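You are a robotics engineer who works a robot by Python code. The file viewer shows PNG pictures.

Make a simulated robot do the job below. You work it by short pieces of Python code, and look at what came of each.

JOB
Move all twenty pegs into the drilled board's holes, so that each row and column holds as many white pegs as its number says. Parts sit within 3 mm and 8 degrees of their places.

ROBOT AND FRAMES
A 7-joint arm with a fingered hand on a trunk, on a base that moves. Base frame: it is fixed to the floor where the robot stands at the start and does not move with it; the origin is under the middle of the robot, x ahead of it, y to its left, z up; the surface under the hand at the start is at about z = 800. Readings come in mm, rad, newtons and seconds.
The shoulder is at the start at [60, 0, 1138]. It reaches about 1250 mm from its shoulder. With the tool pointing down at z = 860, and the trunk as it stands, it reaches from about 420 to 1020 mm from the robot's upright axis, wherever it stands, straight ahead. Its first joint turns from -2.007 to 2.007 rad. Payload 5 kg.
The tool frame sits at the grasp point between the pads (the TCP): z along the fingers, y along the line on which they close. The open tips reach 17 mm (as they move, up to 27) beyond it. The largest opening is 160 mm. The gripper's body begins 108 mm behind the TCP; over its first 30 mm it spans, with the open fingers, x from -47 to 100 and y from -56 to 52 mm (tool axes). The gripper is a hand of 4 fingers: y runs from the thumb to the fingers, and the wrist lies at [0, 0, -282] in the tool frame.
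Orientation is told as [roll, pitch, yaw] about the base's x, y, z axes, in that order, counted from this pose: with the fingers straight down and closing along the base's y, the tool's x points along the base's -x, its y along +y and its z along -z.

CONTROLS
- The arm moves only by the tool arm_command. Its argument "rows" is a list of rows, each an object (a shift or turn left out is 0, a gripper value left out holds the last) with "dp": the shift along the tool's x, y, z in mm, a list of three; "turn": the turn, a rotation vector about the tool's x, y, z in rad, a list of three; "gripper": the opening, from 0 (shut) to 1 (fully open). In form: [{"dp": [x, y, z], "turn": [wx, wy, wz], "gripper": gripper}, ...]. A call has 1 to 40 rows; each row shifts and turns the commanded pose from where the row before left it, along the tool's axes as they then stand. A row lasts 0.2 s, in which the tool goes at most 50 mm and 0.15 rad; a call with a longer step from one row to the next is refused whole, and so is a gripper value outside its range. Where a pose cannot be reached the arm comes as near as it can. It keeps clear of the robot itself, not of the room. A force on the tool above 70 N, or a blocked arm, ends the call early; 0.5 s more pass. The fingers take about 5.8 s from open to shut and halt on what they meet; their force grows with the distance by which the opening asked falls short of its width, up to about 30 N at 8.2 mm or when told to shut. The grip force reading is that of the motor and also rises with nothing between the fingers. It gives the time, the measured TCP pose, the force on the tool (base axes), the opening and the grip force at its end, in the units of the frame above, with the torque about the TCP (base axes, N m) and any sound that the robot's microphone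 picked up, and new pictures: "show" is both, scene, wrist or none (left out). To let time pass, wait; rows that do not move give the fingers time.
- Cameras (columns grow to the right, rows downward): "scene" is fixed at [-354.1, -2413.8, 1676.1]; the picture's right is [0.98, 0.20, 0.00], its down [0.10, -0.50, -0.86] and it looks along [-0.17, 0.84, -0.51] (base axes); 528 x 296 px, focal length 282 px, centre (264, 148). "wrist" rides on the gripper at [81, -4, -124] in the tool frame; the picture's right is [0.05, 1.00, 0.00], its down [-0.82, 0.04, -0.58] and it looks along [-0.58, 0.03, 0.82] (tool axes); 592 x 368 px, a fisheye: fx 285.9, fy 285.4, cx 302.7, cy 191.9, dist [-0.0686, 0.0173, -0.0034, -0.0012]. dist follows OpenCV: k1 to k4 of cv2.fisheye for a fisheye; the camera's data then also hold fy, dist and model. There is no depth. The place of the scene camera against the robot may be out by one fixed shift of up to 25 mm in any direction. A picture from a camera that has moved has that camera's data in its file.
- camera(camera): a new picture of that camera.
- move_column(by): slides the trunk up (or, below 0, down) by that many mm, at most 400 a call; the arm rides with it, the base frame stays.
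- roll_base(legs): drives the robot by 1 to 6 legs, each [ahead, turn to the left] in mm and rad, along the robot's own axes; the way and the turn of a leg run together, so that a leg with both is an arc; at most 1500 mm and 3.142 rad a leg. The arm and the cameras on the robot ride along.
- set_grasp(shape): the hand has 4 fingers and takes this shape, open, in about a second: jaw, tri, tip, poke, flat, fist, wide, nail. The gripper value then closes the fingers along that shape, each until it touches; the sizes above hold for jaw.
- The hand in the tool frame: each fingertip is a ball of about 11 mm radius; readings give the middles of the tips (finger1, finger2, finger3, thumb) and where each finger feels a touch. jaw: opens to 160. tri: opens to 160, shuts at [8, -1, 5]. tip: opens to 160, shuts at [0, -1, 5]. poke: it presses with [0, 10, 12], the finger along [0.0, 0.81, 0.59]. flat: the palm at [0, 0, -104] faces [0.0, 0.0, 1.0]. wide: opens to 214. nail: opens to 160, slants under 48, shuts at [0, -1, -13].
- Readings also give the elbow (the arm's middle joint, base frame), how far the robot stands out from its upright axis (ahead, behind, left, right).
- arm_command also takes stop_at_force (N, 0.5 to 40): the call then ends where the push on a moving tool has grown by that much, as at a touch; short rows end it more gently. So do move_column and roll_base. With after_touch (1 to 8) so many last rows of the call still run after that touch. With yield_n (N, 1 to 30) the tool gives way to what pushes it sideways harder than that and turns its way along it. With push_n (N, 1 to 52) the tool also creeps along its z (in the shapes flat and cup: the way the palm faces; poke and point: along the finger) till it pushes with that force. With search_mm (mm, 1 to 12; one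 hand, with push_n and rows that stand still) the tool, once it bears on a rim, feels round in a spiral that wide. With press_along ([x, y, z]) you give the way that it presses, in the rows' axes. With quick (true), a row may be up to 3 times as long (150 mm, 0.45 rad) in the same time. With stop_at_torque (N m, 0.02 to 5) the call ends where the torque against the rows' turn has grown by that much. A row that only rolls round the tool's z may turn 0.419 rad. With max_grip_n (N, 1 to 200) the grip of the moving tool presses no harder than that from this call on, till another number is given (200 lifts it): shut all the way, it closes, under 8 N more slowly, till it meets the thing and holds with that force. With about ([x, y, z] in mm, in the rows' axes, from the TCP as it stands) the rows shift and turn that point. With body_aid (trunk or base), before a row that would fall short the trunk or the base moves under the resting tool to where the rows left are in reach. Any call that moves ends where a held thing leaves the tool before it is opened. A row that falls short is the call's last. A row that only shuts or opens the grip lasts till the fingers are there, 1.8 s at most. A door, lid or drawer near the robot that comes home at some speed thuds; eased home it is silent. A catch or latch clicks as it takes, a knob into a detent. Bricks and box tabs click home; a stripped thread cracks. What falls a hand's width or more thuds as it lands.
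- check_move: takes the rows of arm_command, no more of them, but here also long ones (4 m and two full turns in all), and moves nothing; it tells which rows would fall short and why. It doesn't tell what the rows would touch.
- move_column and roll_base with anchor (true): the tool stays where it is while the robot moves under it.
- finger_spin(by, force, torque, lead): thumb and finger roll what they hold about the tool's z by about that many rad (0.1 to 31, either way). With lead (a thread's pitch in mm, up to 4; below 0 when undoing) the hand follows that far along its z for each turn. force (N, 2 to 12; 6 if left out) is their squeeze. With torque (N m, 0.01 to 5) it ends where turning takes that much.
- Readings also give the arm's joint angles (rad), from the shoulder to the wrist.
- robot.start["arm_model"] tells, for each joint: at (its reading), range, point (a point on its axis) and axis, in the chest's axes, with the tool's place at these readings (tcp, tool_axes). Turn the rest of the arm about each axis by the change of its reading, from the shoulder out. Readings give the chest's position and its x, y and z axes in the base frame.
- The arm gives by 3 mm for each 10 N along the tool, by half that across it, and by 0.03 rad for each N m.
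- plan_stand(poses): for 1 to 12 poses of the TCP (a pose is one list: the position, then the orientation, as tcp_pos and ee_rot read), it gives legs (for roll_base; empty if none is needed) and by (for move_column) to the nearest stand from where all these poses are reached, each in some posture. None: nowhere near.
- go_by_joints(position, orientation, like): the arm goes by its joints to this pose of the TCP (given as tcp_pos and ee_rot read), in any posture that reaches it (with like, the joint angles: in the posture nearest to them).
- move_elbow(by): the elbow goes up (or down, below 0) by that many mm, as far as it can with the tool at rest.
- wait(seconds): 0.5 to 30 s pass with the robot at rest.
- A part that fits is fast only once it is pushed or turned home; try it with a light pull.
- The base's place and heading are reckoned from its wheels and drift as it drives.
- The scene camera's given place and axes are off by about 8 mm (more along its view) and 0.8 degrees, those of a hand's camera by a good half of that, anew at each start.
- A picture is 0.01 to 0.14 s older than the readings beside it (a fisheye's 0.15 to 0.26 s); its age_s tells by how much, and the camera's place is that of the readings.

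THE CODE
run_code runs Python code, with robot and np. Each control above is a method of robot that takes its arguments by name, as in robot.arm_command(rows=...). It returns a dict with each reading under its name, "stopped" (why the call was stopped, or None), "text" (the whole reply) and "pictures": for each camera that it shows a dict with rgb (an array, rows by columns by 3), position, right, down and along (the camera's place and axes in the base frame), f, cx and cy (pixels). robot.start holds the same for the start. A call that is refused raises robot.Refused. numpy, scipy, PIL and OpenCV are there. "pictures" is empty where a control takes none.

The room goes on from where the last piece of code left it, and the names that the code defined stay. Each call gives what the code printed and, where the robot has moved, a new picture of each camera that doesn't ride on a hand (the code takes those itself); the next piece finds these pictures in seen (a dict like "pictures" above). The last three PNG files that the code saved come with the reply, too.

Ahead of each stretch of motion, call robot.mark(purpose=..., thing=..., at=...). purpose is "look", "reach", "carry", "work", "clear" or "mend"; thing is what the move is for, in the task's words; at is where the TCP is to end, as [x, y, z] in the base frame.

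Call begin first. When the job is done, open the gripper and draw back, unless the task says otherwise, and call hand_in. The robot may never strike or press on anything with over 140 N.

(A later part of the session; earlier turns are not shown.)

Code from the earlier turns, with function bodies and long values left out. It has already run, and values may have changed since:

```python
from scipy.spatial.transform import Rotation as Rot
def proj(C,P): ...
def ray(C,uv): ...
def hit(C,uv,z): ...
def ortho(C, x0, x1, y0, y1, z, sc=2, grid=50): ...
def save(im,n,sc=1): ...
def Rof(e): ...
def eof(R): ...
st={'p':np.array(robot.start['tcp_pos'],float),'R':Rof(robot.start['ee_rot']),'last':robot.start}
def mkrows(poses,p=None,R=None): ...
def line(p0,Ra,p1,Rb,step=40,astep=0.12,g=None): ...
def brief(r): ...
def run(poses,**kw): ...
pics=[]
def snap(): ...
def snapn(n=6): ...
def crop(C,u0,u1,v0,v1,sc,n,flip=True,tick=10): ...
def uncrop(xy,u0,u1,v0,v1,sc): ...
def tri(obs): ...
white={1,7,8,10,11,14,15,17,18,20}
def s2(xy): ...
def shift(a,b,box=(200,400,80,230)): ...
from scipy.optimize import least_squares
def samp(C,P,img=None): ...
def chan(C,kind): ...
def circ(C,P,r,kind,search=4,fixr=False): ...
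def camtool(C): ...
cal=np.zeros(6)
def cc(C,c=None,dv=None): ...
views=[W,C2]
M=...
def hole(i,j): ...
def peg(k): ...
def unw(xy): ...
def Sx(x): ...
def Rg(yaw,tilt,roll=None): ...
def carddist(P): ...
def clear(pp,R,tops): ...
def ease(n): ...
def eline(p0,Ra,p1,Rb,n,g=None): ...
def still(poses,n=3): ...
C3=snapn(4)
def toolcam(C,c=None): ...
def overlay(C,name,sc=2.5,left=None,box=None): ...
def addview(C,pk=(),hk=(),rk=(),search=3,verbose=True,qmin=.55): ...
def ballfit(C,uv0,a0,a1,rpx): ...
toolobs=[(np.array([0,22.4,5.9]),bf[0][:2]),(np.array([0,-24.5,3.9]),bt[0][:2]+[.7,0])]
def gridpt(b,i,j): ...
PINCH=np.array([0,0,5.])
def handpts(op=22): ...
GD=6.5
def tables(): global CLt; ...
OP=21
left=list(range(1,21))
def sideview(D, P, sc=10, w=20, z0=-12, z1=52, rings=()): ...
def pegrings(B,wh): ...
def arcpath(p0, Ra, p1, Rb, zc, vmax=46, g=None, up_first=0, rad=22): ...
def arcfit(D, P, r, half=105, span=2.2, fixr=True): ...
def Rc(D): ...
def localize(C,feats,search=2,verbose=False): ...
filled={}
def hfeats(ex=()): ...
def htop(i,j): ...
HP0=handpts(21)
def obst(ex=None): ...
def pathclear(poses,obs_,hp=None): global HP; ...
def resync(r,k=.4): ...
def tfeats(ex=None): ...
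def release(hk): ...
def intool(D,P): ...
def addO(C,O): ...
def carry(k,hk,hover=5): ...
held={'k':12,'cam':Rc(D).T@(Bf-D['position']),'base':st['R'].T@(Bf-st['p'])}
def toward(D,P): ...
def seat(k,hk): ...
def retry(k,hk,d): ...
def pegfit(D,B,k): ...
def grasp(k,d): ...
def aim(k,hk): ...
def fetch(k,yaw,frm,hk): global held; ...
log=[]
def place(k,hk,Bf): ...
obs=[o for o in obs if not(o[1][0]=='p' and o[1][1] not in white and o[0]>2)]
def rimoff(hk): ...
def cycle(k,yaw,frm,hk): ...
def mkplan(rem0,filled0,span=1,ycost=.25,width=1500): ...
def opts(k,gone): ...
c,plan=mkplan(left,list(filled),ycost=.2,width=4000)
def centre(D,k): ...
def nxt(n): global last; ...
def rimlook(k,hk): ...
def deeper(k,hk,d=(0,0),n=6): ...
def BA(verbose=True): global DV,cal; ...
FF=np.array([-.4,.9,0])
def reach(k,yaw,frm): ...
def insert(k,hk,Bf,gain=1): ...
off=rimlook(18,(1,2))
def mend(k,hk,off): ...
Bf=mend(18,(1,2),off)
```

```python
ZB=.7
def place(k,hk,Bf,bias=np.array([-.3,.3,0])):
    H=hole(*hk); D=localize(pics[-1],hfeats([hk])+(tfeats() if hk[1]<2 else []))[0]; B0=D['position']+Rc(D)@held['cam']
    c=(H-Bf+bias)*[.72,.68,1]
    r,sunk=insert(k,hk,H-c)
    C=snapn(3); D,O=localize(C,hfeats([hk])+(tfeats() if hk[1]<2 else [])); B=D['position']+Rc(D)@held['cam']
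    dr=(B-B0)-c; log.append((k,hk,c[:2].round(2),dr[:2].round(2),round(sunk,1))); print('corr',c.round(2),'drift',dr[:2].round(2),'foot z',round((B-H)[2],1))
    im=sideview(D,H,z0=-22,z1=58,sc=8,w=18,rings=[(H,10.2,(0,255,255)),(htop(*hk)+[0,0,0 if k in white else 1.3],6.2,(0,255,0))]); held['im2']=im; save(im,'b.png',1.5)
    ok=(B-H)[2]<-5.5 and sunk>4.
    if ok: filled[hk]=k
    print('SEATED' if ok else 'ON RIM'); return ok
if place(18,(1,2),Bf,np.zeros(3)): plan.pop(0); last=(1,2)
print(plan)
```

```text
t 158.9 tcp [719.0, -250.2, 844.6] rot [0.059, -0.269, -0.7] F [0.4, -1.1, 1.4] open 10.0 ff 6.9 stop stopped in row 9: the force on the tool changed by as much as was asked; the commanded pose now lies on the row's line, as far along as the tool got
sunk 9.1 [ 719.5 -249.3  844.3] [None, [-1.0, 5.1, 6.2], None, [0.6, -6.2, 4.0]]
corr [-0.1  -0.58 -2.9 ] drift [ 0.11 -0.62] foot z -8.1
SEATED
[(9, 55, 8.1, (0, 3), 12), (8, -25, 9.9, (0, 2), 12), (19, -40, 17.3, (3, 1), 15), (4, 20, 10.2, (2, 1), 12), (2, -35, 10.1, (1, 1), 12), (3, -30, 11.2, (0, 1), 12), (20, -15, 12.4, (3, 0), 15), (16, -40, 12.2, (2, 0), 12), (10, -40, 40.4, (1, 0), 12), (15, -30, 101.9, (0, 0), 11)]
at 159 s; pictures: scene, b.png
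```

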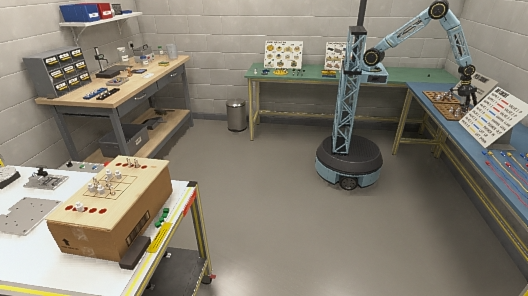

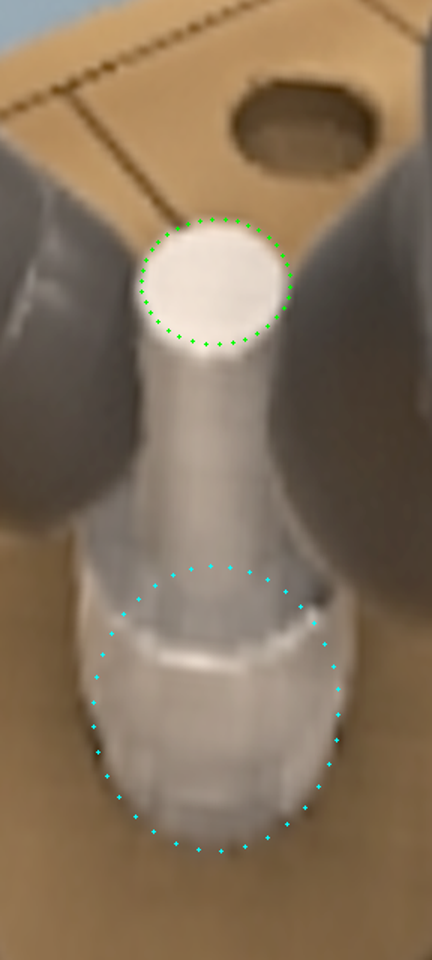

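```python
def lineobs(D):
    b=M['board']; ex=np.array([np.cos(b[2]),np.sin(b[2]),0]); ey=np.array([-ex[1],ex[0],0]); P=[];N=[];ID=[]
    fr=(-.33,-.11,.11,.33)
    for i in range(5):
        for j in range(5):
            for t in fr: P.append(gridpt(b,i-.5,j+t));N.append(ex);ID.append(i)
    for j in range(6):
        for i in range(4):
            for t in fr: P.append(gridpt(b,i+t,j-.5));N.append(ey);ID.append(10+j)
    P=np.array(P);N=np.array(N);ID=np.array(ID);Tn=np.stack([-N[:,1],N[:,0],0*N[:,0]],1)
    s=np.linspace(-5,5,51); img=D['rgb'].astype(np.float32)
    V=np.mean([samp(D,P[:,None]+N[:,None]*s[None,:,None]+Tn[:,None]*a,img) for a in np.linspace(-4,4,9)],0)
    g=V[...,0]; a=V[:,:6].mean(1); c=V[:,-6:].mean(1); bg=(a[:,0]+c[:,0])/2
    wood=lambda v:(v[:,0]>85)&(v[:,2]<.66*v[:,0])&(v[:,1]>.6*v[:,0])
    uv=proj(D,P); ok=wood(a)&wood(c)&(abs(a[:,0]-c[:,0])<14)&(g.min(1)<.8*bg)&(abs(s[g.argmin(1)])<2.8)&(uv[:,1]>10)&(np.hypot(uv[:,0]-302,uv[:,1]-192)<270)
    dep=bg[:,None]-g; w=np.clip(dep-.4*dep.max(1,keepdims=True),0,None); e=(w*s).sum(1)/(w.sum(1)+1e-9)
    return P[ok],N[ok],proj(D,P+N*e[:,None])[ok],e[ok],ID[ok]
if 'localize0' not in globals(): localize0=localize
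bv=[vi for vi,C in enumerate(views) if C['tcp'][1]<-100]
for vi in bv:
    C=views[vi]; fs=[(o[1],hole(*o[1][1:]),9.7,'hole') for o in obs if o[0]==vi and o[1][0]=='h']
    D=localize0(C,fs)[0]; P,N,uv,e,ID=lineobs(D)
    print(vi,len(fs),len(e),{int(i):round(float(np.median(e[ID==i])),2) for i in sorted(set(ID))})
tables(); c,plan=mkplan(left,list(filled),ycost=.2,width=4000); print(c)
for s in plan: print(s)
```

```text
5 13 101 {0: 1.84, 1: 1.54, 2: 1.23, 3: 0.99, 4: 0.68, 11: 0.8, 12: 0.39, 13: 0.01, 14: -0.34, 15: -0.75}
7 6 63 {0: 0.48, 1: 0.03, 2: -0.44, 3: -0.95, 4: -1.45, 13: -0.4, 14: -0.88, 15: -1.32}
8 10 84 {0: 2.08, 1: 1.74, 2: 1.28, 3: 0.96, 4: 0.66, 11: 0.79, 12: 0.38, 13: 0.01, 14: -0.44, 15: -0.9}
9 6 62 {0: 0.75, 1: 0.15, 2: -0.41, 3: -0.96, 4: -1.55, 13: -0.4, 14: -0.94, 15: -1.47}
10 6 63 {0: 0.59, 1: 0.12, 2: -0.44, 3: -1.03, 4: -1.7, 13: -0.4, 14: -0.97, 15: -1.55}
12 10 98 {1: 1.69, 2: 1.3, 3: 0.95, 4: 0.5, 10: 1.02, 11: 0.64, 12: 0.14, 13: -0.3, 14: -0.76, 15: -1.33}
14 6 69 {0: 1.21, 1: 0.84, 2: 0.38, 3: -0.07, 4: -0.57, 12: 0.25, 13: -0.21, 14: -0.73, 15: -1.26}
16 7 88 {0: 1.79, 1: 1.42, 2: 0.99, 3: 0.59, 4: 0.21, 11: 0.92, 12: 0.45, 13: -0.03, 14: -0.52, 15: -0.96}
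18 9 99 {0: 1.43, 1: 1.38, 2: 1.04, 3: 0.66, 4: 0.27, 10: 0.96, 11: 0.55, 12: 0.1, 13: -0.33, 14: -0.79, 15: -1.15}
20 7 99 {0: 1.4, 1: 1.04, 2: 0.59, 3: 0.22, 4: -0.09, 10: 1.03, 11: 0.53, 12: 0.05, 13: -0.39, 14: -0.77, 15: -1.16}
22 7 69 {1: 1.69, 2: 1.33, 3: 1.0, 4: 0.62, 10: 0.55, 11: 0.11, 12: -0.33, 13: -0.77, 14: -1.16}
24 7 87 {0: 1.64, 1: 1.35, 2: 1.02, 3: 0.72, 4: 0.39, 10: 0.49, 11: 0.09, 12: -0.32, 13: -0.72, 14: -1.12, 15: -1.46}
26 5 101 {0: 1.52, 1: 1.14, 2: 0.69, 3: 0.2, 4: -0.31, 10: 0.65, 11: 0.08, 12: -0.53, 13: -1.21, 14: -1.87, 15: -2.55}
52.207963774042405
(9, 55, 7.6, (0, 3), 12)
(8, -25, 9.8, (0, 2), 12)
(19, -40, 17.1, (3, 1), 15)
(2, -35, 10.1, (2, 1), 12)
(4, 20, 10.4, (1, 1), 12)
(3, -30, 11.1, (0, 1), 12)
(20, -15, 12.4, (3, 0), 15)
(16, -40, 12.4, (2, 0), 12)
(10, -40, 40.5, (1, 0), 12)
(15, -30, 101.7, (0, 0), 11)
at 159 s; pictures: none, as the robot has not moved
```

```python
A=[];y=[]
for vi in bv:
    C=views[vi]; fs=[(o[1],hole(*o[1][1:]),9.7,'hole') for o in obs if o[0]==vi and o[1][0]=='h']
    D=localize0(C,fs)[0]; P,N,uv,e,ID=lineobs(D); v=P-D['position']
    A.append(np.c_[N[:,:2],(N*v).sum(1)/-v[:,2]]); y.append(e)
A=np.vstack(A);y=np.concatenate(y); f=least_squares(lambda x:A@x-y,np.zeros(3),loss='soft_l1',f_scale=.2); LOFF=f.x; print(LOFF,np.median(abs(f.fun)))
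def localize(C,feats,search=2,verbose=False):
    D,O=localize0(C,feats,search,verbose)
    if C['tcp'][1]>-100: return D,O
    D1=dict(D); D1['position']=D['position']-LOFF
    P,N,uv,e,ID=lineobs(D1); P=P+LOFF
    def res(dv):
        E=cc(C,dv=dv)
        return np.r_[dv[:3]/.6,dv[3:]/.001,np.concatenate([np.zeros(0)]+[(proj(E,o[1])-o[2])/.4 for o in O]),((hit(E,uv,P[0,2])-P)*N).sum(1)/.35]
    f=least_squares(res,np.r_[D['position']-cc(C)['position'],0,0,0],loss='cauchy',f_scale=2.,x_scale=[1,1,1,.002,.002,.002])
    if verbose: print('with lines',len(P),f.x.round(4),np.median(abs(f.fun[-len(P):]*.35)).round(2))
    return cc(C,dv=f.x),O
localize(pics[-1],hfeats(),verbose=True)
def release(hk):
    robot.mark(purpose='clear',thing=('white' if filled[hk] in white else 'silver')+' peg',at=list(map(float,st['p'])))
    r=run([(st['p'],st['R'],OP/160),(st['p'],st['R'],None)]); resync(r,.25); st['p'][2]-=.8; print(r['fingertips'],r.get('touch')); return r
def centre(D,k):
    e=intool(D,peg(k)-[0,0,GD-(0 if k in white else 1)])-PINCH-[0,0,0]; d=st['R']@e; print('centring',d.round(2)); d[2]=0 if -2<d[2]<2.5 else d[2]
    assert np.linalg.norm(d)<4.5
    return d if np.linalg.norm(d)>1 else d*0
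FF=np.array([-.6,.4,0])
nxt(2)
```

```text
[-0.07485751 -0.02545045  1.38143094] 0.07341506431962933
loc 6 [-0.6423  1.1872 -0.1656  0.0004  0.0005  0.0006] res 0.27
with lines 88 [-0.8474  1.2344 -0.09    0.0004  0.0001  0.    ] 0.03
===== 9 55 (0, 3)
pick clear [  7.6 129.1] place clear [12.1 45.6]
t 160.6 tcp [718.9, -250.1, 844.3] rot [0.059, -0.269, -0.7] F [-1.3, -0.3, 0.2] open 21.5 ff 0.0 stop None
[[30.4, 118.8, -9.0], [-0.1, 19.9, 5.8], [-30.4, 121.0, -10.6], [-0.6, -22.9, 3.8]] None
path clear [ 8.2 92. ] 25
t 166.2 tcp [683.1, 45.5, 853.6] rot [0.05, -0.262, 0.959] F [-0.3, 0.0, 0.4] open 21.5 ff 0.0 stop None
loc 16 [-0.3034  0.1852 -0.3376  0.0017  0.      0.0003] res 0.5
foot vs model [-0.02 -0.09  0.  ] 0.28 99
centring [ 0.37 -1.2  -0.01]
t 168.3 tcp [683.2, 45.1, 853.9] rot [0.05, -0.26, 0.959] F [-0.7, 0.2, -0.1] open 8.9 ff 7.2 stop None
[[29.5, 104.2, -0.1], [-0.1, 15.0, 5.4], [-30.3, 102.9, 0.1], [0.1, -16.8, 4.2]] [None, [0.3, 6.0, 5.9], None, [0.4, -5.7, 3.7]]
loc 14 [-1.0333  0.5828 -0.4188  0.0007  0.0003  0.0002] res 0.52
foot after grasp [-0.11  0.16  0.  ] 0.13 119
{'k': 9, 'cam': array([  2.59288447, -36.90857955, 172.98984168]), 'base': array([ 9.54305239, -1.60624004, 39.25385038])}
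path clear [ 8.1 42. ] 24
peg clear [ 16.5 118.8]
t 173.8 tcp [767.5, -296.9, 861.6] rot [0.054, -0.264, -0.692] F [0.7, -0.5, 0.2] open 9.0 ff 6.9 stop None
[ 768.8 -295.8  859.7]
loc 3 [ 0.4297  0.2731  0.3171  0.0001 -0.0005  0.0003] res 0.32
with lines 70 [ 0.4048  0.4095  0.2175 -0.     -0.0003 -0.0002] 0.03
pred [ 0.29 -1.41  7.18] fit [-0.27 -1.75  7.18] 0.13 100 foot [ 0.31 -1.99  7.18] [ 0.09 42.35]
rim [-0.17 -0.06  0.  ] [ 0.13 44.2 ]
t 175.9 tcp [769.3, -294.7, 847.3] rot [0.054, -0.264, -0.692] F [0.3, 0.7, 0.4] open 9.3 ff 6.8 stop stopped in row 8: the force on the tool changed by as much as was asked; the commanded pose now lies on the row's line, as far along as the tool got
sunk 7.1 [ 768.6 -294.4  847. ] [None, [0.7, 6.8, 4.7], None, [0.5, -6.2, 4.2]]
corr [-0.29  1.45 -7.18] drift [0.63 0.42] foot z -7.3
SEATED
===== 8 -25 (0, 2)
pick clear [ 9.8 70.2] place clear [12.1 74.4]
t 177.6 tcp [769.4, -294.8, 847.4] rot [0.054, -0.264, -0.692] F [-0.7, 0.7, -0.1] open 20.0 ff 0.0 stop None
[[30.0, 124.3, -13.7], [-0.4, 21.0, 5.2], [-30.6, 122.4, -12.9], [0.2, -22.5, 4.7]] None
path clear [10.5 43.8] 16
t 181.4 tcp [693.5, 78.5, 852.0] rot [0.059, -0.264, -0.44] F [0.0, -0.6, -0.6] open 19.9 ff 0.1 stop None
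loc 12 [ 0.8353 -0.306  -0.167   0.0002 -0.0003 -0.0014] res 0.24
foot vs model [ 0.58 -0.2   0.  ] 0.07 80
centring [-0.68  0.21  0.16]
t 183.1 tcp [693.6, 78.5, 852.1] rot [0.059, -0.264, -0.44] F [0.1, 0.1, -0.1] open 8.6 ff 6.7 stop None
[[29.3, 105.8, -0.9], [0.5, 15.0, 6.1], [-30.4, 106.4, 0.0], [-0.4, -17.1, 5.0]] [None, [1.0, 5.9, 5.6], None, [-0.1, -6.4, 5.9]]
loc 13 [ 0.7937 -0.1075 -0.389   0.0005 -0.0003 -0.0013] res 0.23
foot after grasp [ 0.79 -0.22  0.  ] 0.08 90
{'k': 8, 'cam': array([  2.05764721, -36.24839336, 171.99291915]), 'base': array([ 9.55366827, -2.1433253 , 38.05902573])}
path clear [10.8 71.7] 16
peg clear [ 18.1 127. ]
t 187.1 tcp [767.0, -248.8, 858.5] rot [0.058, -0.269, -0.697] F [0.0, -0.5, 0.7] open 8.6 ff 6.8 stop None
[ 767.5 -248.7  858.5]
loc 3 [ 1.5272  1.1319  0.5471  0.0005 -0.0006  0.0002] res 0.13
with lines 81 [ 1.3119  1.0681  0.4961  0.0016 -0.0012 -0.0006] 0.04
pred [ 0.16 -0.53  5.21] fit [ 0.18 -0.59  5.21] 0.09 110 foot [ 0.13 -0.55  5.21] [  0.09 114.11]
rim [ 0.02 -0.01  0.  ] [ 0.13 49.71]
t 189.3 tcp [766.8, -249.0, 846.0] rot [0.058, -0.269, -0.697] F [-0.1, 0.3, 1.6] open 8.7 ff 7.4 stop stopped in row 9: the force on the tool changed by as much as was asked; the commanded pose now lies on the row's line, as far along as the tool got
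sunk 7.3 [ 767.2 -248.1  845.7] [None, [0.5, 5.5, 5.2], None, [-0.3, -5.8, 4.9]]
corr [-0.32  0.59 -5.21] drift [ 0.8  -0.49] foot z -7.7
SEATED
at 189 s; pictures: scene, t.png, w.png, a.png
```

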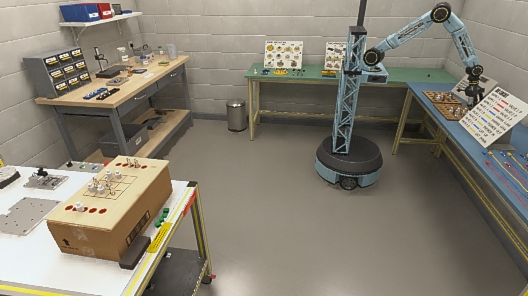

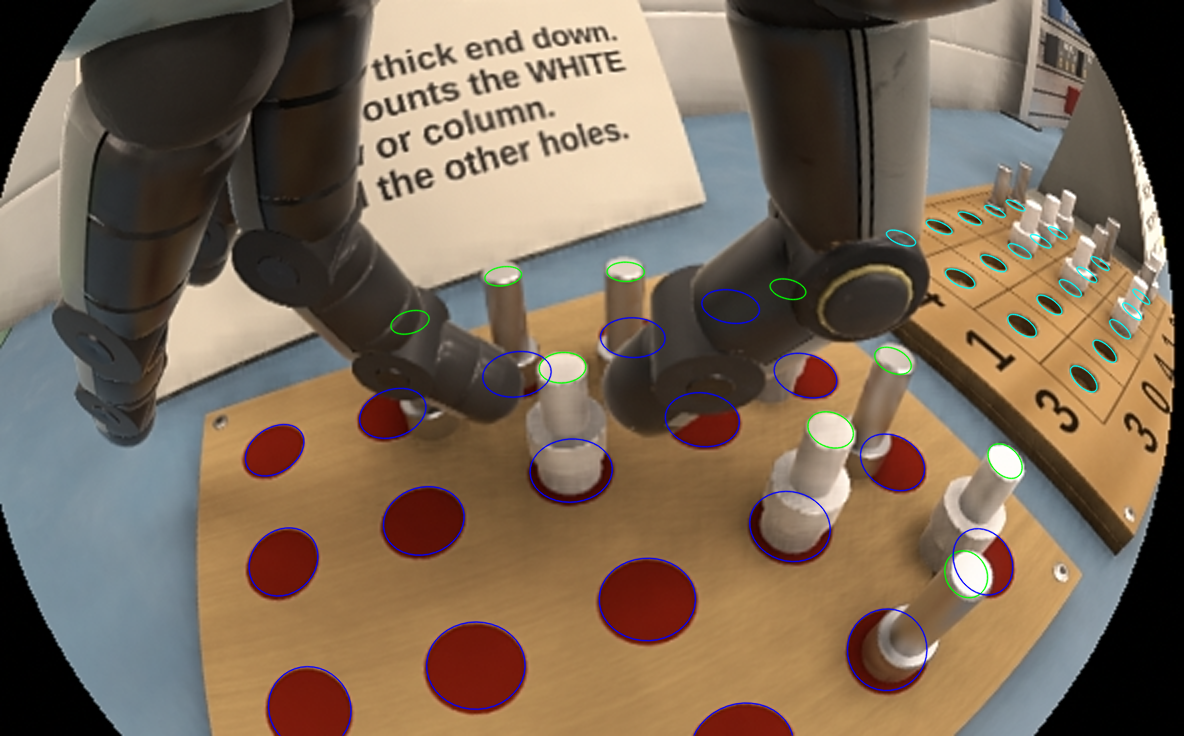

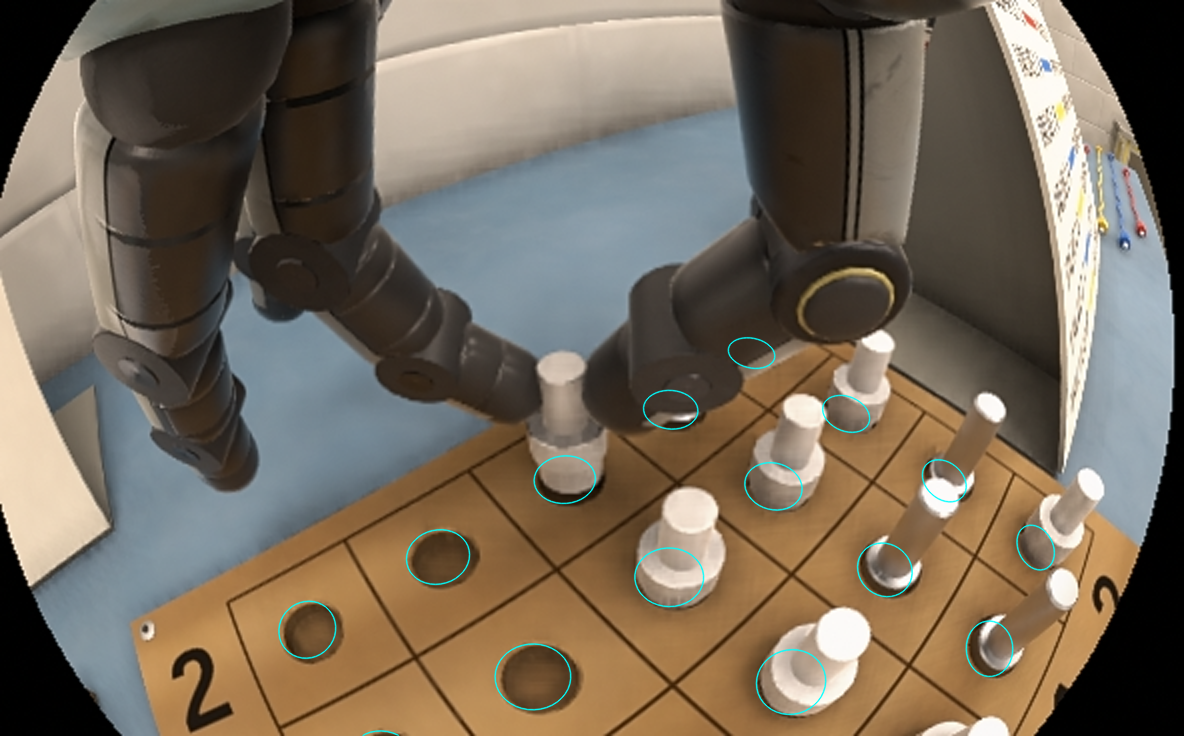

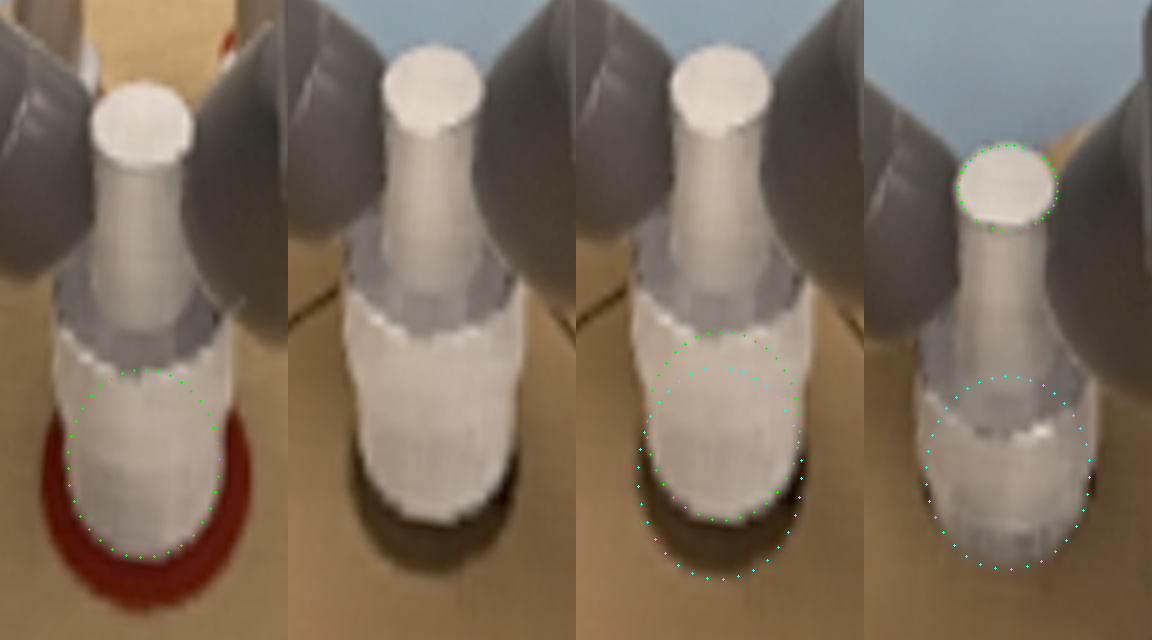

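```python
localize1=localize
def localize(C,feats,search=2,verbose=False):
    if C['tcp'][1]<-100: feats=[f for f in feats if f[0][0]=='h']
    return localize1(C,feats,search,verbose)
nxt(4)
```

```text
===== 19 -40 (3, 1)
pick clear [ 17.1 144.2] place clear [ 14.8 152.1]
t 190.8 tcp [766.9, -249.0, 845.5] rot [0.058, -0.269, -0.697] F [-0.9, -0.2, 0.4] open 20.0 ff 0.0 stop None
[[30.7, 120.7, -9.7], [0.3, 20.5, 7.1], [-30.4, 121.5, -12.6], [-0.4, -23.0, 4.1]] None
path clear [12.5 74.3] 15
t 194.3 tcp [593.9, 26.9, 853.1] rot [0.058, -0.269, -0.697] F [0.6, 0.8, -0.1] open 20.0 ff 0.0 stop None
loc 13 [ 0.8063 -0.9451 -0.7843 -0.001   0.0004 -0.0006] res 0.26
foot vs model [-0.47  0.44  0.  ] 0.11 88
centring [-0.53 -0.19  0.69]
t 196.2 tcp [594.1, 26.7, 853.1] rot [0.058, -0.269, -0.697] F [0.2, -0.6, -0.2] open 7.5 ff 6.8 stop None
[[29.8, 101.1, 2.3], [0.4, 15.2, 6.4], [-30.1, 102.7, 1.3], [0.0, -16.2, 4.7]] [None, [-0.2, 6.6, 5.4], None, [0.1, -6.6, 3.9]]
loc 10 [ 0.3031 -0.8566 -0.3624 -0.0006  0.     -0.001 ] res 0.22
foot after grasp [ 0.13 -0.19  0.  ] 0.1 94
{'k': 19, 'cam': array([  1.80859862, -37.04516837, 172.59195514]), 'base': array([ 9.84627231, -2.4061249 , 39.00825645])}
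path clear [ 14.9 146.6] 13
peg clear [ 16.2 178.1]
t 199.6 tcp [627.1, -208.1, 860.2] rot [0.058, -0.269, -0.697] F [-0.1, 0.0, -0.1] open 6.9 ff 6.8 stop None
[ 624.9 -207.5  859.5]
loc 4 [ 0.0506 -0.183  -0.1615 -0.0002  0.0004  0.0006] res 0.49
with lines 54 [ 0.0581 -0.29   -0.1594 -0.0007  0.0002  0.0021] 0.03
pred [ 1.82 -1.42  5.62] fit [ 1.54 -1.73  5.62] 0.09 91 foot [ 1.84 -2.34  5.62] [ 0.1  45.19]
rim [-0.07  0.16  0.  ] [ 0.1  68.08]
t 201.6 tcp [626.1, -207.2, 847.9] rot [0.058, -0.269, -0.697] F [-0.1, 0.2, 1.0] open 6.5 ff 7.1 stop stopped in row 7: the force on the tool changed by as much as was asked; the commanded pose now lies on the row's line, as far along as the tool got
sunk 6.7 [ 623.5 -205.9  847.6] [None, [0.1, 6.0, 5.9], None, [0.2, -5.6, 5.2]]
corr [-1.46  1.64 -5.62] drift [ 0.1  -0.55] foot z -7.0
SEATED
===== 2 -35 (2, 1)
pick clear [10.1 21.3] place clear [ 12.1 113.9]
t 203.3 tcp [626.2, -207.3, 847.7] rot [0.058, -0.269, -0.697] F [0.1, 0.2, 0.7] open 19.8 ff 0.1 stop None
[[29.8, 124.0, -14.4], [-0.7, 21.8, 6.7], [-30.2, 120.0, -10.9], [0.1, -23.7, 3.7]] None
path clear [10.8 22.3] 15
t 206.8 tcp [730.8, 114.5, 853.4] rot [0.057, -0.269, -0.613] F [0.5, 0.4, -0.1] open 19.7 ff 0.0 stop None
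loc 12 [ 1.0452  1.0433 -0.2476  0.0006 -0.0005 -0.0008] res 0.39
foot vs model [-0.57  0.52  0.  ] 0.11 108
centring [0.16 0.05 0.08]
t 208.5 tcp [730.9, 114.5, 853.3] rot [0.057, -0.269, -0.613] F [0.7, 0.9, 0.3] open 8.2 ff 7.2 stop None
[[30.5, 105.5, -0.9], [0.1, 14.3, 6.4], [-29.3, 105.4, -1.3], [-0.5, -17.2, 3.9]] [None, [-0.5, 5.9, 6.3], None, [-1.1, -7.0, 4.8]]
loc 13 [ 1.0281  1.0122 -0.0125  0.0007 -0.001  -0.0007] res 0.36
foot after grasp [-0.15 -0.66  0.  ] 0.13 102
{'k': 2, 'cam': array([  1.61975234, -37.27970173, 172.81151252]), 'base': array([ 9.90194125, -2.59766893, 39.32303592])}
path clear [11.  23.7] 15
peg clear [15.8 84.7]
t 212.3 tcp [672.4, -205.2, 861.0] rot [0.058, -0.267, -0.696] F [-0.2, 0.5, -0.9] open 8.2 ff 7.5 stop None
[ 671.9 -205.4  859.9]
loc 4 [ 0.5664  0.2628  0.3451  0.0002 -0.0006 -0.0001] res 0.18
with lines 82 [ 0.3456  0.2607  0.116   0.     -0.0024 -0.0002] 0.03
pred [ 1.28 -0.92  7.08] fit [ 1.32 -1.02  7.08] 0.09 93 foot [ 1.69 -1.45  7.08] [ 0.06 42.14]
rim [0.12 0.24 0.  ] [ 0.1  50.11]
t 214.4 tcp [671.4, -204.4, 846.8] rot [0.058, -0.267, -0.696] F [-0.2, -0.2, 2.0] open 8.8 ff 6.7 stop stopped in row 8: the force on the tool changed by as much as was asked; the commanded pose now lies on the row's line, as far along as the tool got
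sunk 7.1 [ 670.7 -204.3  846.5] [None, [-0.1, 6.1, 6.6], None, [0.5, -5.9, 4.3]]
corr [-1.26  1.12 -7.08] drift [ 0.34 -0.25] foot z -8.0
SEATED
===== 4 20 (1, 1)
pick clear [10.4 99.1] place clear [12.1 78.9]
t 216.1 tcp [671.4, -204.4, 846.6] rot [0.058, -0.267, -0.696] F [0.1, -0.8, -0.3] open 21.1 ff 0.1 stop None
[[29.8, 124.2, -14.3], [-0.3, 20.3, 6.8], [-29.7, 120.3, -11.8], [0.6, -23.4, 4.1]] None
path clear [ 10.7 100.1] 17
t 220.0 tcp [728.8, 43.8, 853.8] rot [0.053, -0.264, 0.35] F [-0.2, -0.3, 0.4] open 20.8 ff 0.0 stop None
loc 13 [-0.1064 -0.2106 -0.8938  0.0007 -0.0002 -0.0008] res 0.31
foot vs model [-0.11  0.04  0.  ] 0.19 115
centring [-0.25 -1.08 -0.91]
t 221.9 tcp [728.9, 43.9, 855.0] rot [0.053, -0.264, 0.35] F [-0.5, -0.6, -0.8] open 8.6 ff 6.9 stop None
[[29.9, 106.4, -0.8], [-0.4, 14.1, 6.2], [-30.8, 106.1, -0.7], [0.0, -16.5, 3.7]] [None, [0.6, 5.6, 6.2], None, [-0.6, -7.3, 3.6]]
loc 13 [ 0.2895  0.6496 -0.6097  0.0002 -0.0006 -0.0019] res 0.37
foot after grasp [ 0.45 -0.62  0.  ] 0.11 125
{'k': 4, 'cam': array([  1.93961585, -38.14464436, 173.04538221]), 'base': array([10.48794209, -2.30513552, 40.01307987])}
path clear [11.1 84.4] 18
peg clear [22.7 98.2]
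t 226.2 tcp [718.4, -204.5, 861.6] rot [0.054, -0.268, -0.696] F [0.5, -0.1, -0.4] open 8.5 ff 6.8 stop None
[ 718.9 -203.9  860.7]
loc 3 [ 0.0942  0.1034  0.7481  0.0001 -0.0005  0.    ] res 0.41
with lines 92 [-0.1629  0.1832  0.9845  0.0005 -0.0008 -0.0009] 0.04
pred [ 0.28 -1.21  6.28] fit [ 0.32 -1.04  6.28] 0.11 80 foot [ 0.92 -1.13  6.28] [ 0.08 53.41]
rim [ 0.08 -0.01  0.  ] [ 0.15 58.66]
t 228.3 tcp [719.1, -203.7, 848.0] rot [0.054, -0.268, -0.696] F [0.2, -0.1, 0.7] open 8.7 ff 6.6 stop stopped in row 8: the force on the tool changed by as much as was asked; the commanded pose now lies on the row's line, as far along as the tool got
sunk 7.3 [ 718.3 -203.   847.7] [None, [1.3, 5.6, 6.3], None, [-0.6, -6.1, 3.9]]
corr [-0.63  0.94 -6.28] drift [ 0.46 -0.22] foot z -7.6
SEATED
===== 3 -30 (0, 1)
pick clear [32.3 21.1] place clear [12.1 50.8]
t 230.0 tcp [719.1, -203.7, 847.6] rot [0.054, -0.268, -0.696] F [0.1, 0.6, 0.6] open 22.4 ff 0.2 stop None
[[30.6, 123.6, -13.6], [-0.6, 21.0, 6.3], [-30.5, 124.0, -14.0], [0.0, -23.3, 4.1]] None
path clear [13.4 22.2] 14
t 233.4 tcp [742.9, 80.0, 854.5] rot [0.059, -0.264, -0.523] F [0.4, -0.4, 0.6] open 22.4 ff 0.0 stop None
loc 9 [ 0.5914 -0.2703 -0.6584 -0.0002 -0.0003 -0.0004] res 0.3
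foot vs model [-0.4   0.26  0.  ] 0.11 98
centring [-0.85  1.14  0.28]
t 235.5 tcp [742.8, 80.7, 852.5] rot [0.059, -0.264, -0.523] F [-0.6, 0.0, 0.6] open 10.7 ff 6.3 stop None
[[29.6, 103.5, 0.1], [-0.6, 13.7, 7.0], [-29.8, 104.4, -0.4], [-0.4, -17.3, 4.7]] [None, [0.0, 5.3, 5.2], None, [0.6, -7.8, 3.9]]
loc 9 [ 1.0741  0.7638 -0.4357  0.0006 -0.0012 -0.0008] res 0.41
foot after grasp [-0.16 -0.99  0.  ] 0.15 79
{'k': 3, 'cam': array([  1.28409434, -36.5644399 , 172.55722569]), 'base': array([ 9.44904437, -2.91235899, 38.70272781])}
path clear [15.3 24.4] 14
peg clear [28.7 79. ]
t 239.0 tcp [766.9, -201.2, 858.0] rot [0.059, -0.263, -0.703] F [-0.3, -0.8, -0.8] open 10.6 ff 6.7 stop None
[ 765.8 -201.   859.2]
loc 2 [ 0.4328  0.1274  0.4748  0.0001 -0.0006  0.    ] res 0.4
with lines 83 [ 0.3145  0.1151  0.652   0.0001 -0.0002  0.0002] 0.03
pred [ 2.   -0.89  4.91] fit [ 2.1  -1.02  4.91] 0.25 104 foot [ 2.51 -1.07  4.91] [ 0.12 44.73]
rim [-0.02 -0.05  0.  ] [ 0.08 47.31]
t 241.3 tcp [764.1, -200.7, 847.4] rot [0.059, -0.264, -0.702] F [-0.5, 0.3, 1.2] open 10.7 ff 7.4 stop stopped in row 9: the force on the tool changed by as much as was asked; the commanded pose now lies on the row's line, as far along as the tool got
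sunk 5.7 [ 763.9 -200.1  847.1] [None, [0.1, 6.2, 4.8], None, [-0.5, -6.4, 4.0]]
corr [-1.88  0.9  -4.91] drift [-1.28 -0.26] foot z -7.7
SEATED
at 241 s; pictures: scene, t.png, w.png, a.png
```

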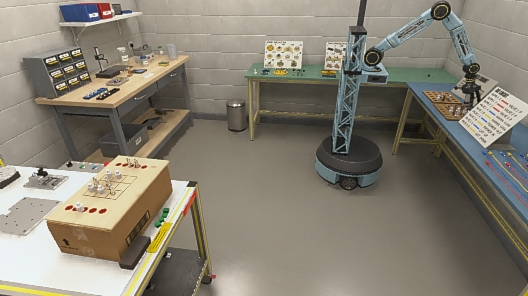

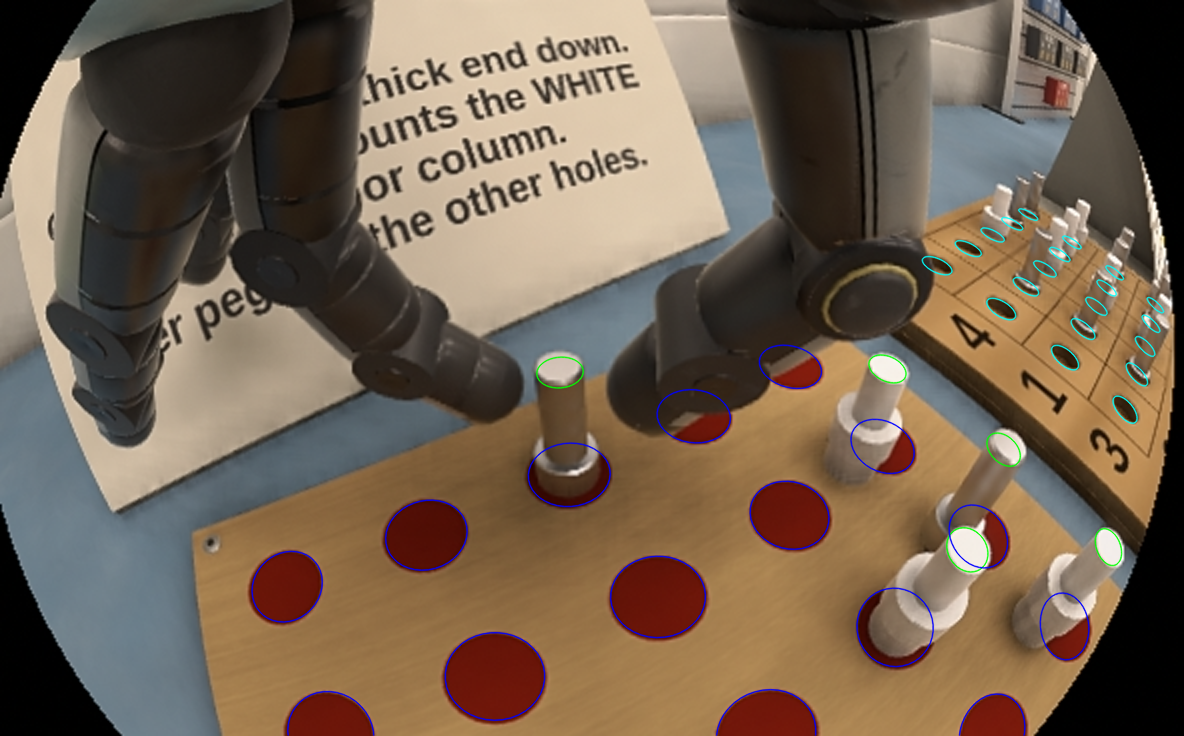

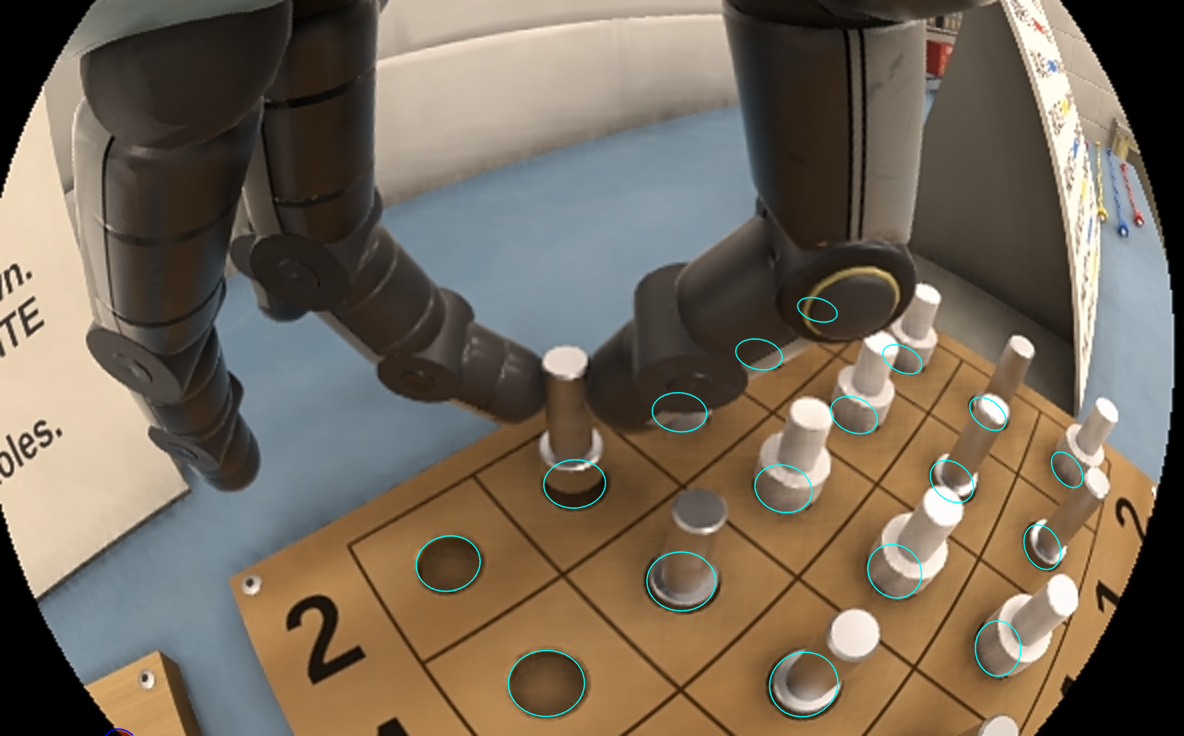

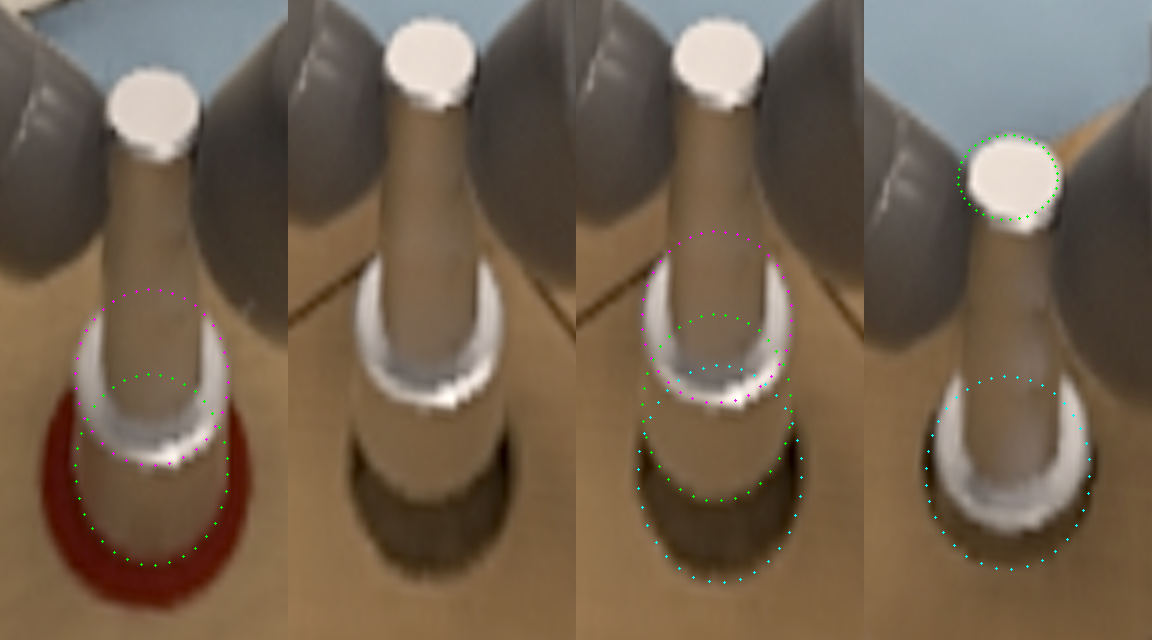

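```python
nxt(4); print(left,sorted(filled))
```

```text
===== 20 -15 (3, 0)
pick clear [ 12.4 167.1] place clear [ 14.8 143.9]
t 243.0 tcp [764.0, -200.7, 847.2] rot [0.059, -0.264, -0.702] F [-0.1, -0.1, -0.7] open 20.6 ff 0.0 stop None
[[30.1, 123.9, -13.7], [-0.3, 21.7, 5.7], [-29.9, 124.2, -14.2], [0.0, -21.9, 4.2]] None
path clear [11.6 50.7] 13
t 246.2 tcp [611.2, -12.6, 850.0] rot [0.055, -0.261, -0.262] F [0.2, -0.5, 0.1] open 21.1 ff 0.0 stop None
loc 13 [-0.0517 -0.9798 -0.2431 -0.0009  0.0005 -0.    ] res 0.25
foot vs model [ 0.53 -0.06  0.  ] 0.08 75
centring [-0.7   0.83  1.45]
t 248.3 tcp [609.3, -11.3, 851.1] rot [0.055, -0.261, -0.262] F [-0.4, 0.3, -0.6] open 10.4 ff 6.8 stop None
[[30.2, 105.3, -0.1], [-0.2, 14.6, 5.8], [-30.0, 100.0, 2.4], [-0.1, -18.4, 3.5]] [None, [0.3, 5.5, 5.1], None, [-1.0, -7.6, 4.5]]
loc 10 [-0.4314 -0.6678 -0.0742 -0.0003  0.0002 -0.0007] res 0.21
foot after grasp [ 0.26 -1.66  0.  ] 0.07 72
{'k': 20, 'cam': array([  0.90892935, -34.76920873, 171.60067625]), 'base': array([ 8.51823601, -3.24439597, 36.88560431])}
path clear [ 13.4 147.6] 11
peg clear [ 28.7 222.9]
t 251.2 tcp [623.7, -158.1, 859.5] rot [0.057, -0.264, -0.696] F [-0.6, 0.5, 0.3] open 10.4 ff 7.1 stop None
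[ 623.  -159.4  857.2]
loc 0 [0. 0. 0. 0. 0. 0.] res None
with lines 26 [ 0.6743 -0.253   0.4529 -0.0002 -0.0002  0.0005] 0.04
pred [0.22 0.35 7.01] fit [0.15 0.35 7.01] 0.09 100 foot [0.09 0.37 7.01] [  0.1  103.73]
rim [0.22 0.33 0.  ] [ 0.06 58.29]
t 253.2 tcp [622.7, -159.6, 844.5] rot [0.057, -0.264, -0.696] F [0.4, -1.0, 1.7] open 10.3 ff 6.7 stop stopped in row 7: the force on the tool changed by as much as was asked; the commanded pose now lies on the row's line, as far along as the tool got
sunk 8.0 [ 622.8 -159.3  844.2] [None, [0.3, 4.3, 4.9], None, [-0.5, -6.7, 3.9]]
corr [-0.22  0.07 -7.01] drift [ 0.15 -1.12] foot z -7.5
SEATED
===== 16 -40 (2, 0)
pick clear [12.4 96.3] place clear [ 12.1 103.3]
t 254.8 tcp [622.7, -159.6, 844.1] rot [0.057, -0.264, -0.696] F [0.6, 0.5, -0.1] open 20.8 ff 0.0 stop None
[[29.7, 122.3, -13.1], [0.2, 21.6, 6.2], [-28.5, 123.1, -13.3], [-0.2, -22.4, 3.9]] None
path clear [13.1 97.3] 11
t 257.6 tcp [654.3, -5.8, 855.9] rot [0.056, -0.264, -0.698] F [-0.5, 0.1, 0.0] open 20.8 ff 0.1 stop None
loc 13 [ 0.9971  0.6932 -1.262   0.0003 -0.0004 -0.0007] res 0.22
foot vs model [-0.53 -0.12  0.  ] 0.15 110
centring [ 0.53 -1.26 -1.01]
t 259.7 tcp [656.4, -6.9, 855.9] rot [0.056, -0.263, -0.697] F [0.1, -0.6, -0.3] open 9.2 ff 7.3 stop None
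[[29.5, 103.7, 1.1], [0.3, 13.6, 5.8], [-29.2, 103.0, -0.5], [0.0, -18.0, 4.5]] [None, [1.7, 5.4, 4.4], None, [-0.3, -7.5, 4.4]]
loc 14 [ 1.223   0.4166 -0.1898  0.0007 -0.0003 -0.0001] res 0.24
foot after grasp [-0.33 -0.82  0.  ] 0.1 75
{'k': 16, 'cam': array([  1.4576459 , -38.54223435, 173.04601869]), 'base': array([10.78877856, -2.80195438, 40.24338764])}
path clear [13.  99.4] 11
peg clear [ 19.1 178.1]
t 262.6 tcp [670.9, -159.4, 859.0] rot [0.056, -0.263, -0.697] F [-0.8, -0.5, 0.2] open 9.2 ff 6.3 stop None
[ 670.5 -158.8  861. ]
loc 0 [0. 0. 0. 0. 0. 0.] res None
with lines 53 [ 0.7279  0.1958  0.665   0.0002 -0.0007  0.0003] 0.02
pred [ 1.56 -1.74  4.16] fit [ 1.66 -1.73  4.16] 0.19 92 foot [ 2.22 -1.89  4.16] [ 0.07 48.31]
rim [ 0.02 -0.07  0.  ] [ 0.07 54.07]
t 264.9 tcp [669.9, -157.0, 845.7] rot [0.056, -0.263, -0.697] F [0.2, -0.3, 1.1] open 9.5 ff 7.0 stop stopped in row 9: the force on the tool changed by as much as was asked; the commanded pose now lies on the row's line, as far along as the tool got
sunk 9.1 [ 668.9 -157.3  845.4] [None, [1.6, 6.1, 5.5], None, [-0.3, -7.3, 4.1]]
corr [-1.61  1.41 -4.16] drift [0.63 0.71] foot z -8.2
SEATED
===== 10 -40 (1, 0)
pick clear [40.5 59.1] place clear [12.1 63.2]
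t 266.6 tcp [670.0, -157.0, 845.4] rot [0.056, -0.263, -0.697] F [0.5, 0.2, -0.3] open 20.7 ff 0.0 stop None
[[29.7, 124.3, -14.7], [-0.5, 21.4, 5.7], [-30.4, 120.9, -11.8], [-0.4, -23.1, 3.9]] None
path clear [11.8 59.7] 11
t 269.5 tcp [698.3, 0.8, 856.7] rot [0.056, -0.263, -0.697] F [0.2, -0.8, 0.6] open 20.7 ff 0.1 stop None
loc 11 [-0.3374  0.2391 -0.0243  0.0001 -0.0003 -0.0004] res 0.3
foot vs model [ 0.51 -0.32  0.  ] 0.09 31
centring [-0.35  0.54 -3.92]
t 271.4 tcp [699.6, 1.1, 852.7] rot [0.056, -0.263, -0.697] F [0.2, -0.1, -0.1] open 10.3 ff 7.2 stop None
[[30.4, 105.0, -1.1], [-0.6, 14.5, 6.1], [-29.7, 109.3, -2.6], [0.2, -17.1, 4.3]] [None, [-0.1, 5.9, 5.1], None, [-1.7, -6.8, 4.3]]
loc 10 [ 2.3402 -0.2472  0.8385  0.0002 -0.0019 -0.0003] res 0.29
foot after grasp [ 0.94 -0.19  0.  ] 0.09 35
{'k': 10, 'cam': array([  1.8296491 , -35.33403961, 172.69431172]), 'base': array([ 8.39255743, -2.31584981, 38.10412976])}
path clear [15.8 60. ] 12
peg clear [ 28.7 133.5]
t 274.5 tcp [716.1, -155.7, 858.9] rot [0.055, -0.262, -0.7] F [0.3, 0.5, -0.6] open 10.2 ff 6.8 stop None
[ 715.9 -155.9  858.3]
loc 0 [0. 0. 0. 0. 0. 0.] res None
with lines 77 [ 0.5962 -0.3115  0.7816 -0.0002 -0.0003  0.0012] 0.03
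pred [ 0.85 -0.55  7.04] fit [ 0.74 -0.55  7.04] 0.08 99 foot [ 0.69 -0.51  7.04] [ 0.06 96.72]
rim [ 0.07 -0.08  0.  ] [ 0.19 53.55]
t 276.6 tcp [717.4, -156.7, 845.2] rot [0.056, -0.263, -0.696] F [0.1, -0.3, -0.1] open 10.2 ff 7.2 stop stopped in row 8: the force on the tool changed by as much as was asked; the commanded pose now lies on the row's line, as far along as the tool got
sunk 6.7 [ 715.2 -155.4  844.9] [None, [0.0, 6.1, 5.6], None, [-0.6, -7.1, 3.8]]
corr [-0.7   0.54 -7.04] drift [ 1.11 -0.12] foot z -7.8
SEATED
===== 15 -30 (0, 0)
pick clear [130.4 111.7] place clear [11.  31.4]
t 278.4 tcp [717.5, -156.7, 844.8] rot [0.056, -0.263, -0.696] F [-0.8, -0.7, 0.6] open 20.9 ff 0.1 stop None
[[30.6, 122.8, -14.2], [0.6, 20.9, 6.7], [-29.7, 124.8, -13.3], [-0.5, -22.6, 3.2]] None
path clear [11.7 63. ] 12
t 281.4 tcp [644.9, 28.8, 853.5] rot [0.054, -0.266, -0.524] F [0.3, -0.5, 0.0] open 20.9 ff 0.0 stop None
loc 13 [ 0.5801  0.1317 -0.2516  0.0004 -0.     -0.0011] res 0.19
foot vs model [ 0.64 -0.25  0.  ] 0.07 81
centring [ 0.01 -0.07 -1.13]
t 283.2 tcp [644.9, 28.7, 853.6] rot [0.054, -0.266, -0.524] F [0.1, 0.1, -0.2] open 8.0 ff 6.7 stop None
[[30.4, 104.9, -0.2], [0.3, 15.1, 6.2], [-29.8, 101.4, 2.0], [-0.3, -16.8, 4.5]] [None, [0.7, 5.7, 5.8], None, [-0.2, -6.0, 5.4]]
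loc 12 [ 0.499   0.1044 -0.2164  0.0004 -0.0002 -0.001 ] res 0.19
foot after grasp [ 0.29 -0.84  0.  ] 0.1 88
{'k': 15, 'cam': array([  1.78375686, -37.00731706, 173.48802292]), 'base': array([ 9.29759516, -2.40424092, 39.71814175])}
path clear [12.9 37.7] 13
peg clear [ 28.7 113. ]
t 286.6 tcp [763.1, -153.8, 860.3] rot [0.06, -0.268, -0.557] F [0.3, 0.5, 0.6] open 8.0 ff 6.5 stop None
[ 763.  -154.4  860.1]
loc 0 [0. 0. 0. 0. 0. 0.] res None
with lines 82 [ 0.635   1.0605  0.5396  0.0009 -0.0009 -0.0005] 0.04
pred [ 0.58 -0.51  5.99] fit [ 0.59 -0.98  5.99] 0.09 100 foot [ 0.52 -0.95  5.99] [  0.09 100.91]
rim [-0.14  0.13  0.  ] [ 0.16 43.5 ]
t 288.8 tcp [761.9, -154.3, 845.9] rot [0.06, -0.268, -0.557] F [-0.7, -0.5, 1.1] open 8.2 ff 7.3 stop stopped in row 8: the force on the tool changed by as much as was asked; the commanded pose now lies on the row's line, as far along as the tool got
sunk 8.4 [ 762.4 -153.5  845.6] [None, [0.3, 5.8, 5.7], None, [0.3, -5.7, 4.4]]
corr [-0.67  0.9  -5.99] drift [ 0.62 -0.28] foot z -7.4
SEATED
[] [(0, 0), (0, 1), (0, 2), (0, 3), (0, 4), (1, 0), (1, 1), (1, 2), (1, 3), (1, 4), (2, 0), (2, 1), (2, 2), (2, 3), (2, 4), (3, 0), (3, 1), (3, 2), (3, 3), (3, 4)]
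at 289 s; pictures: scene, t.png, w.png, a.png
```

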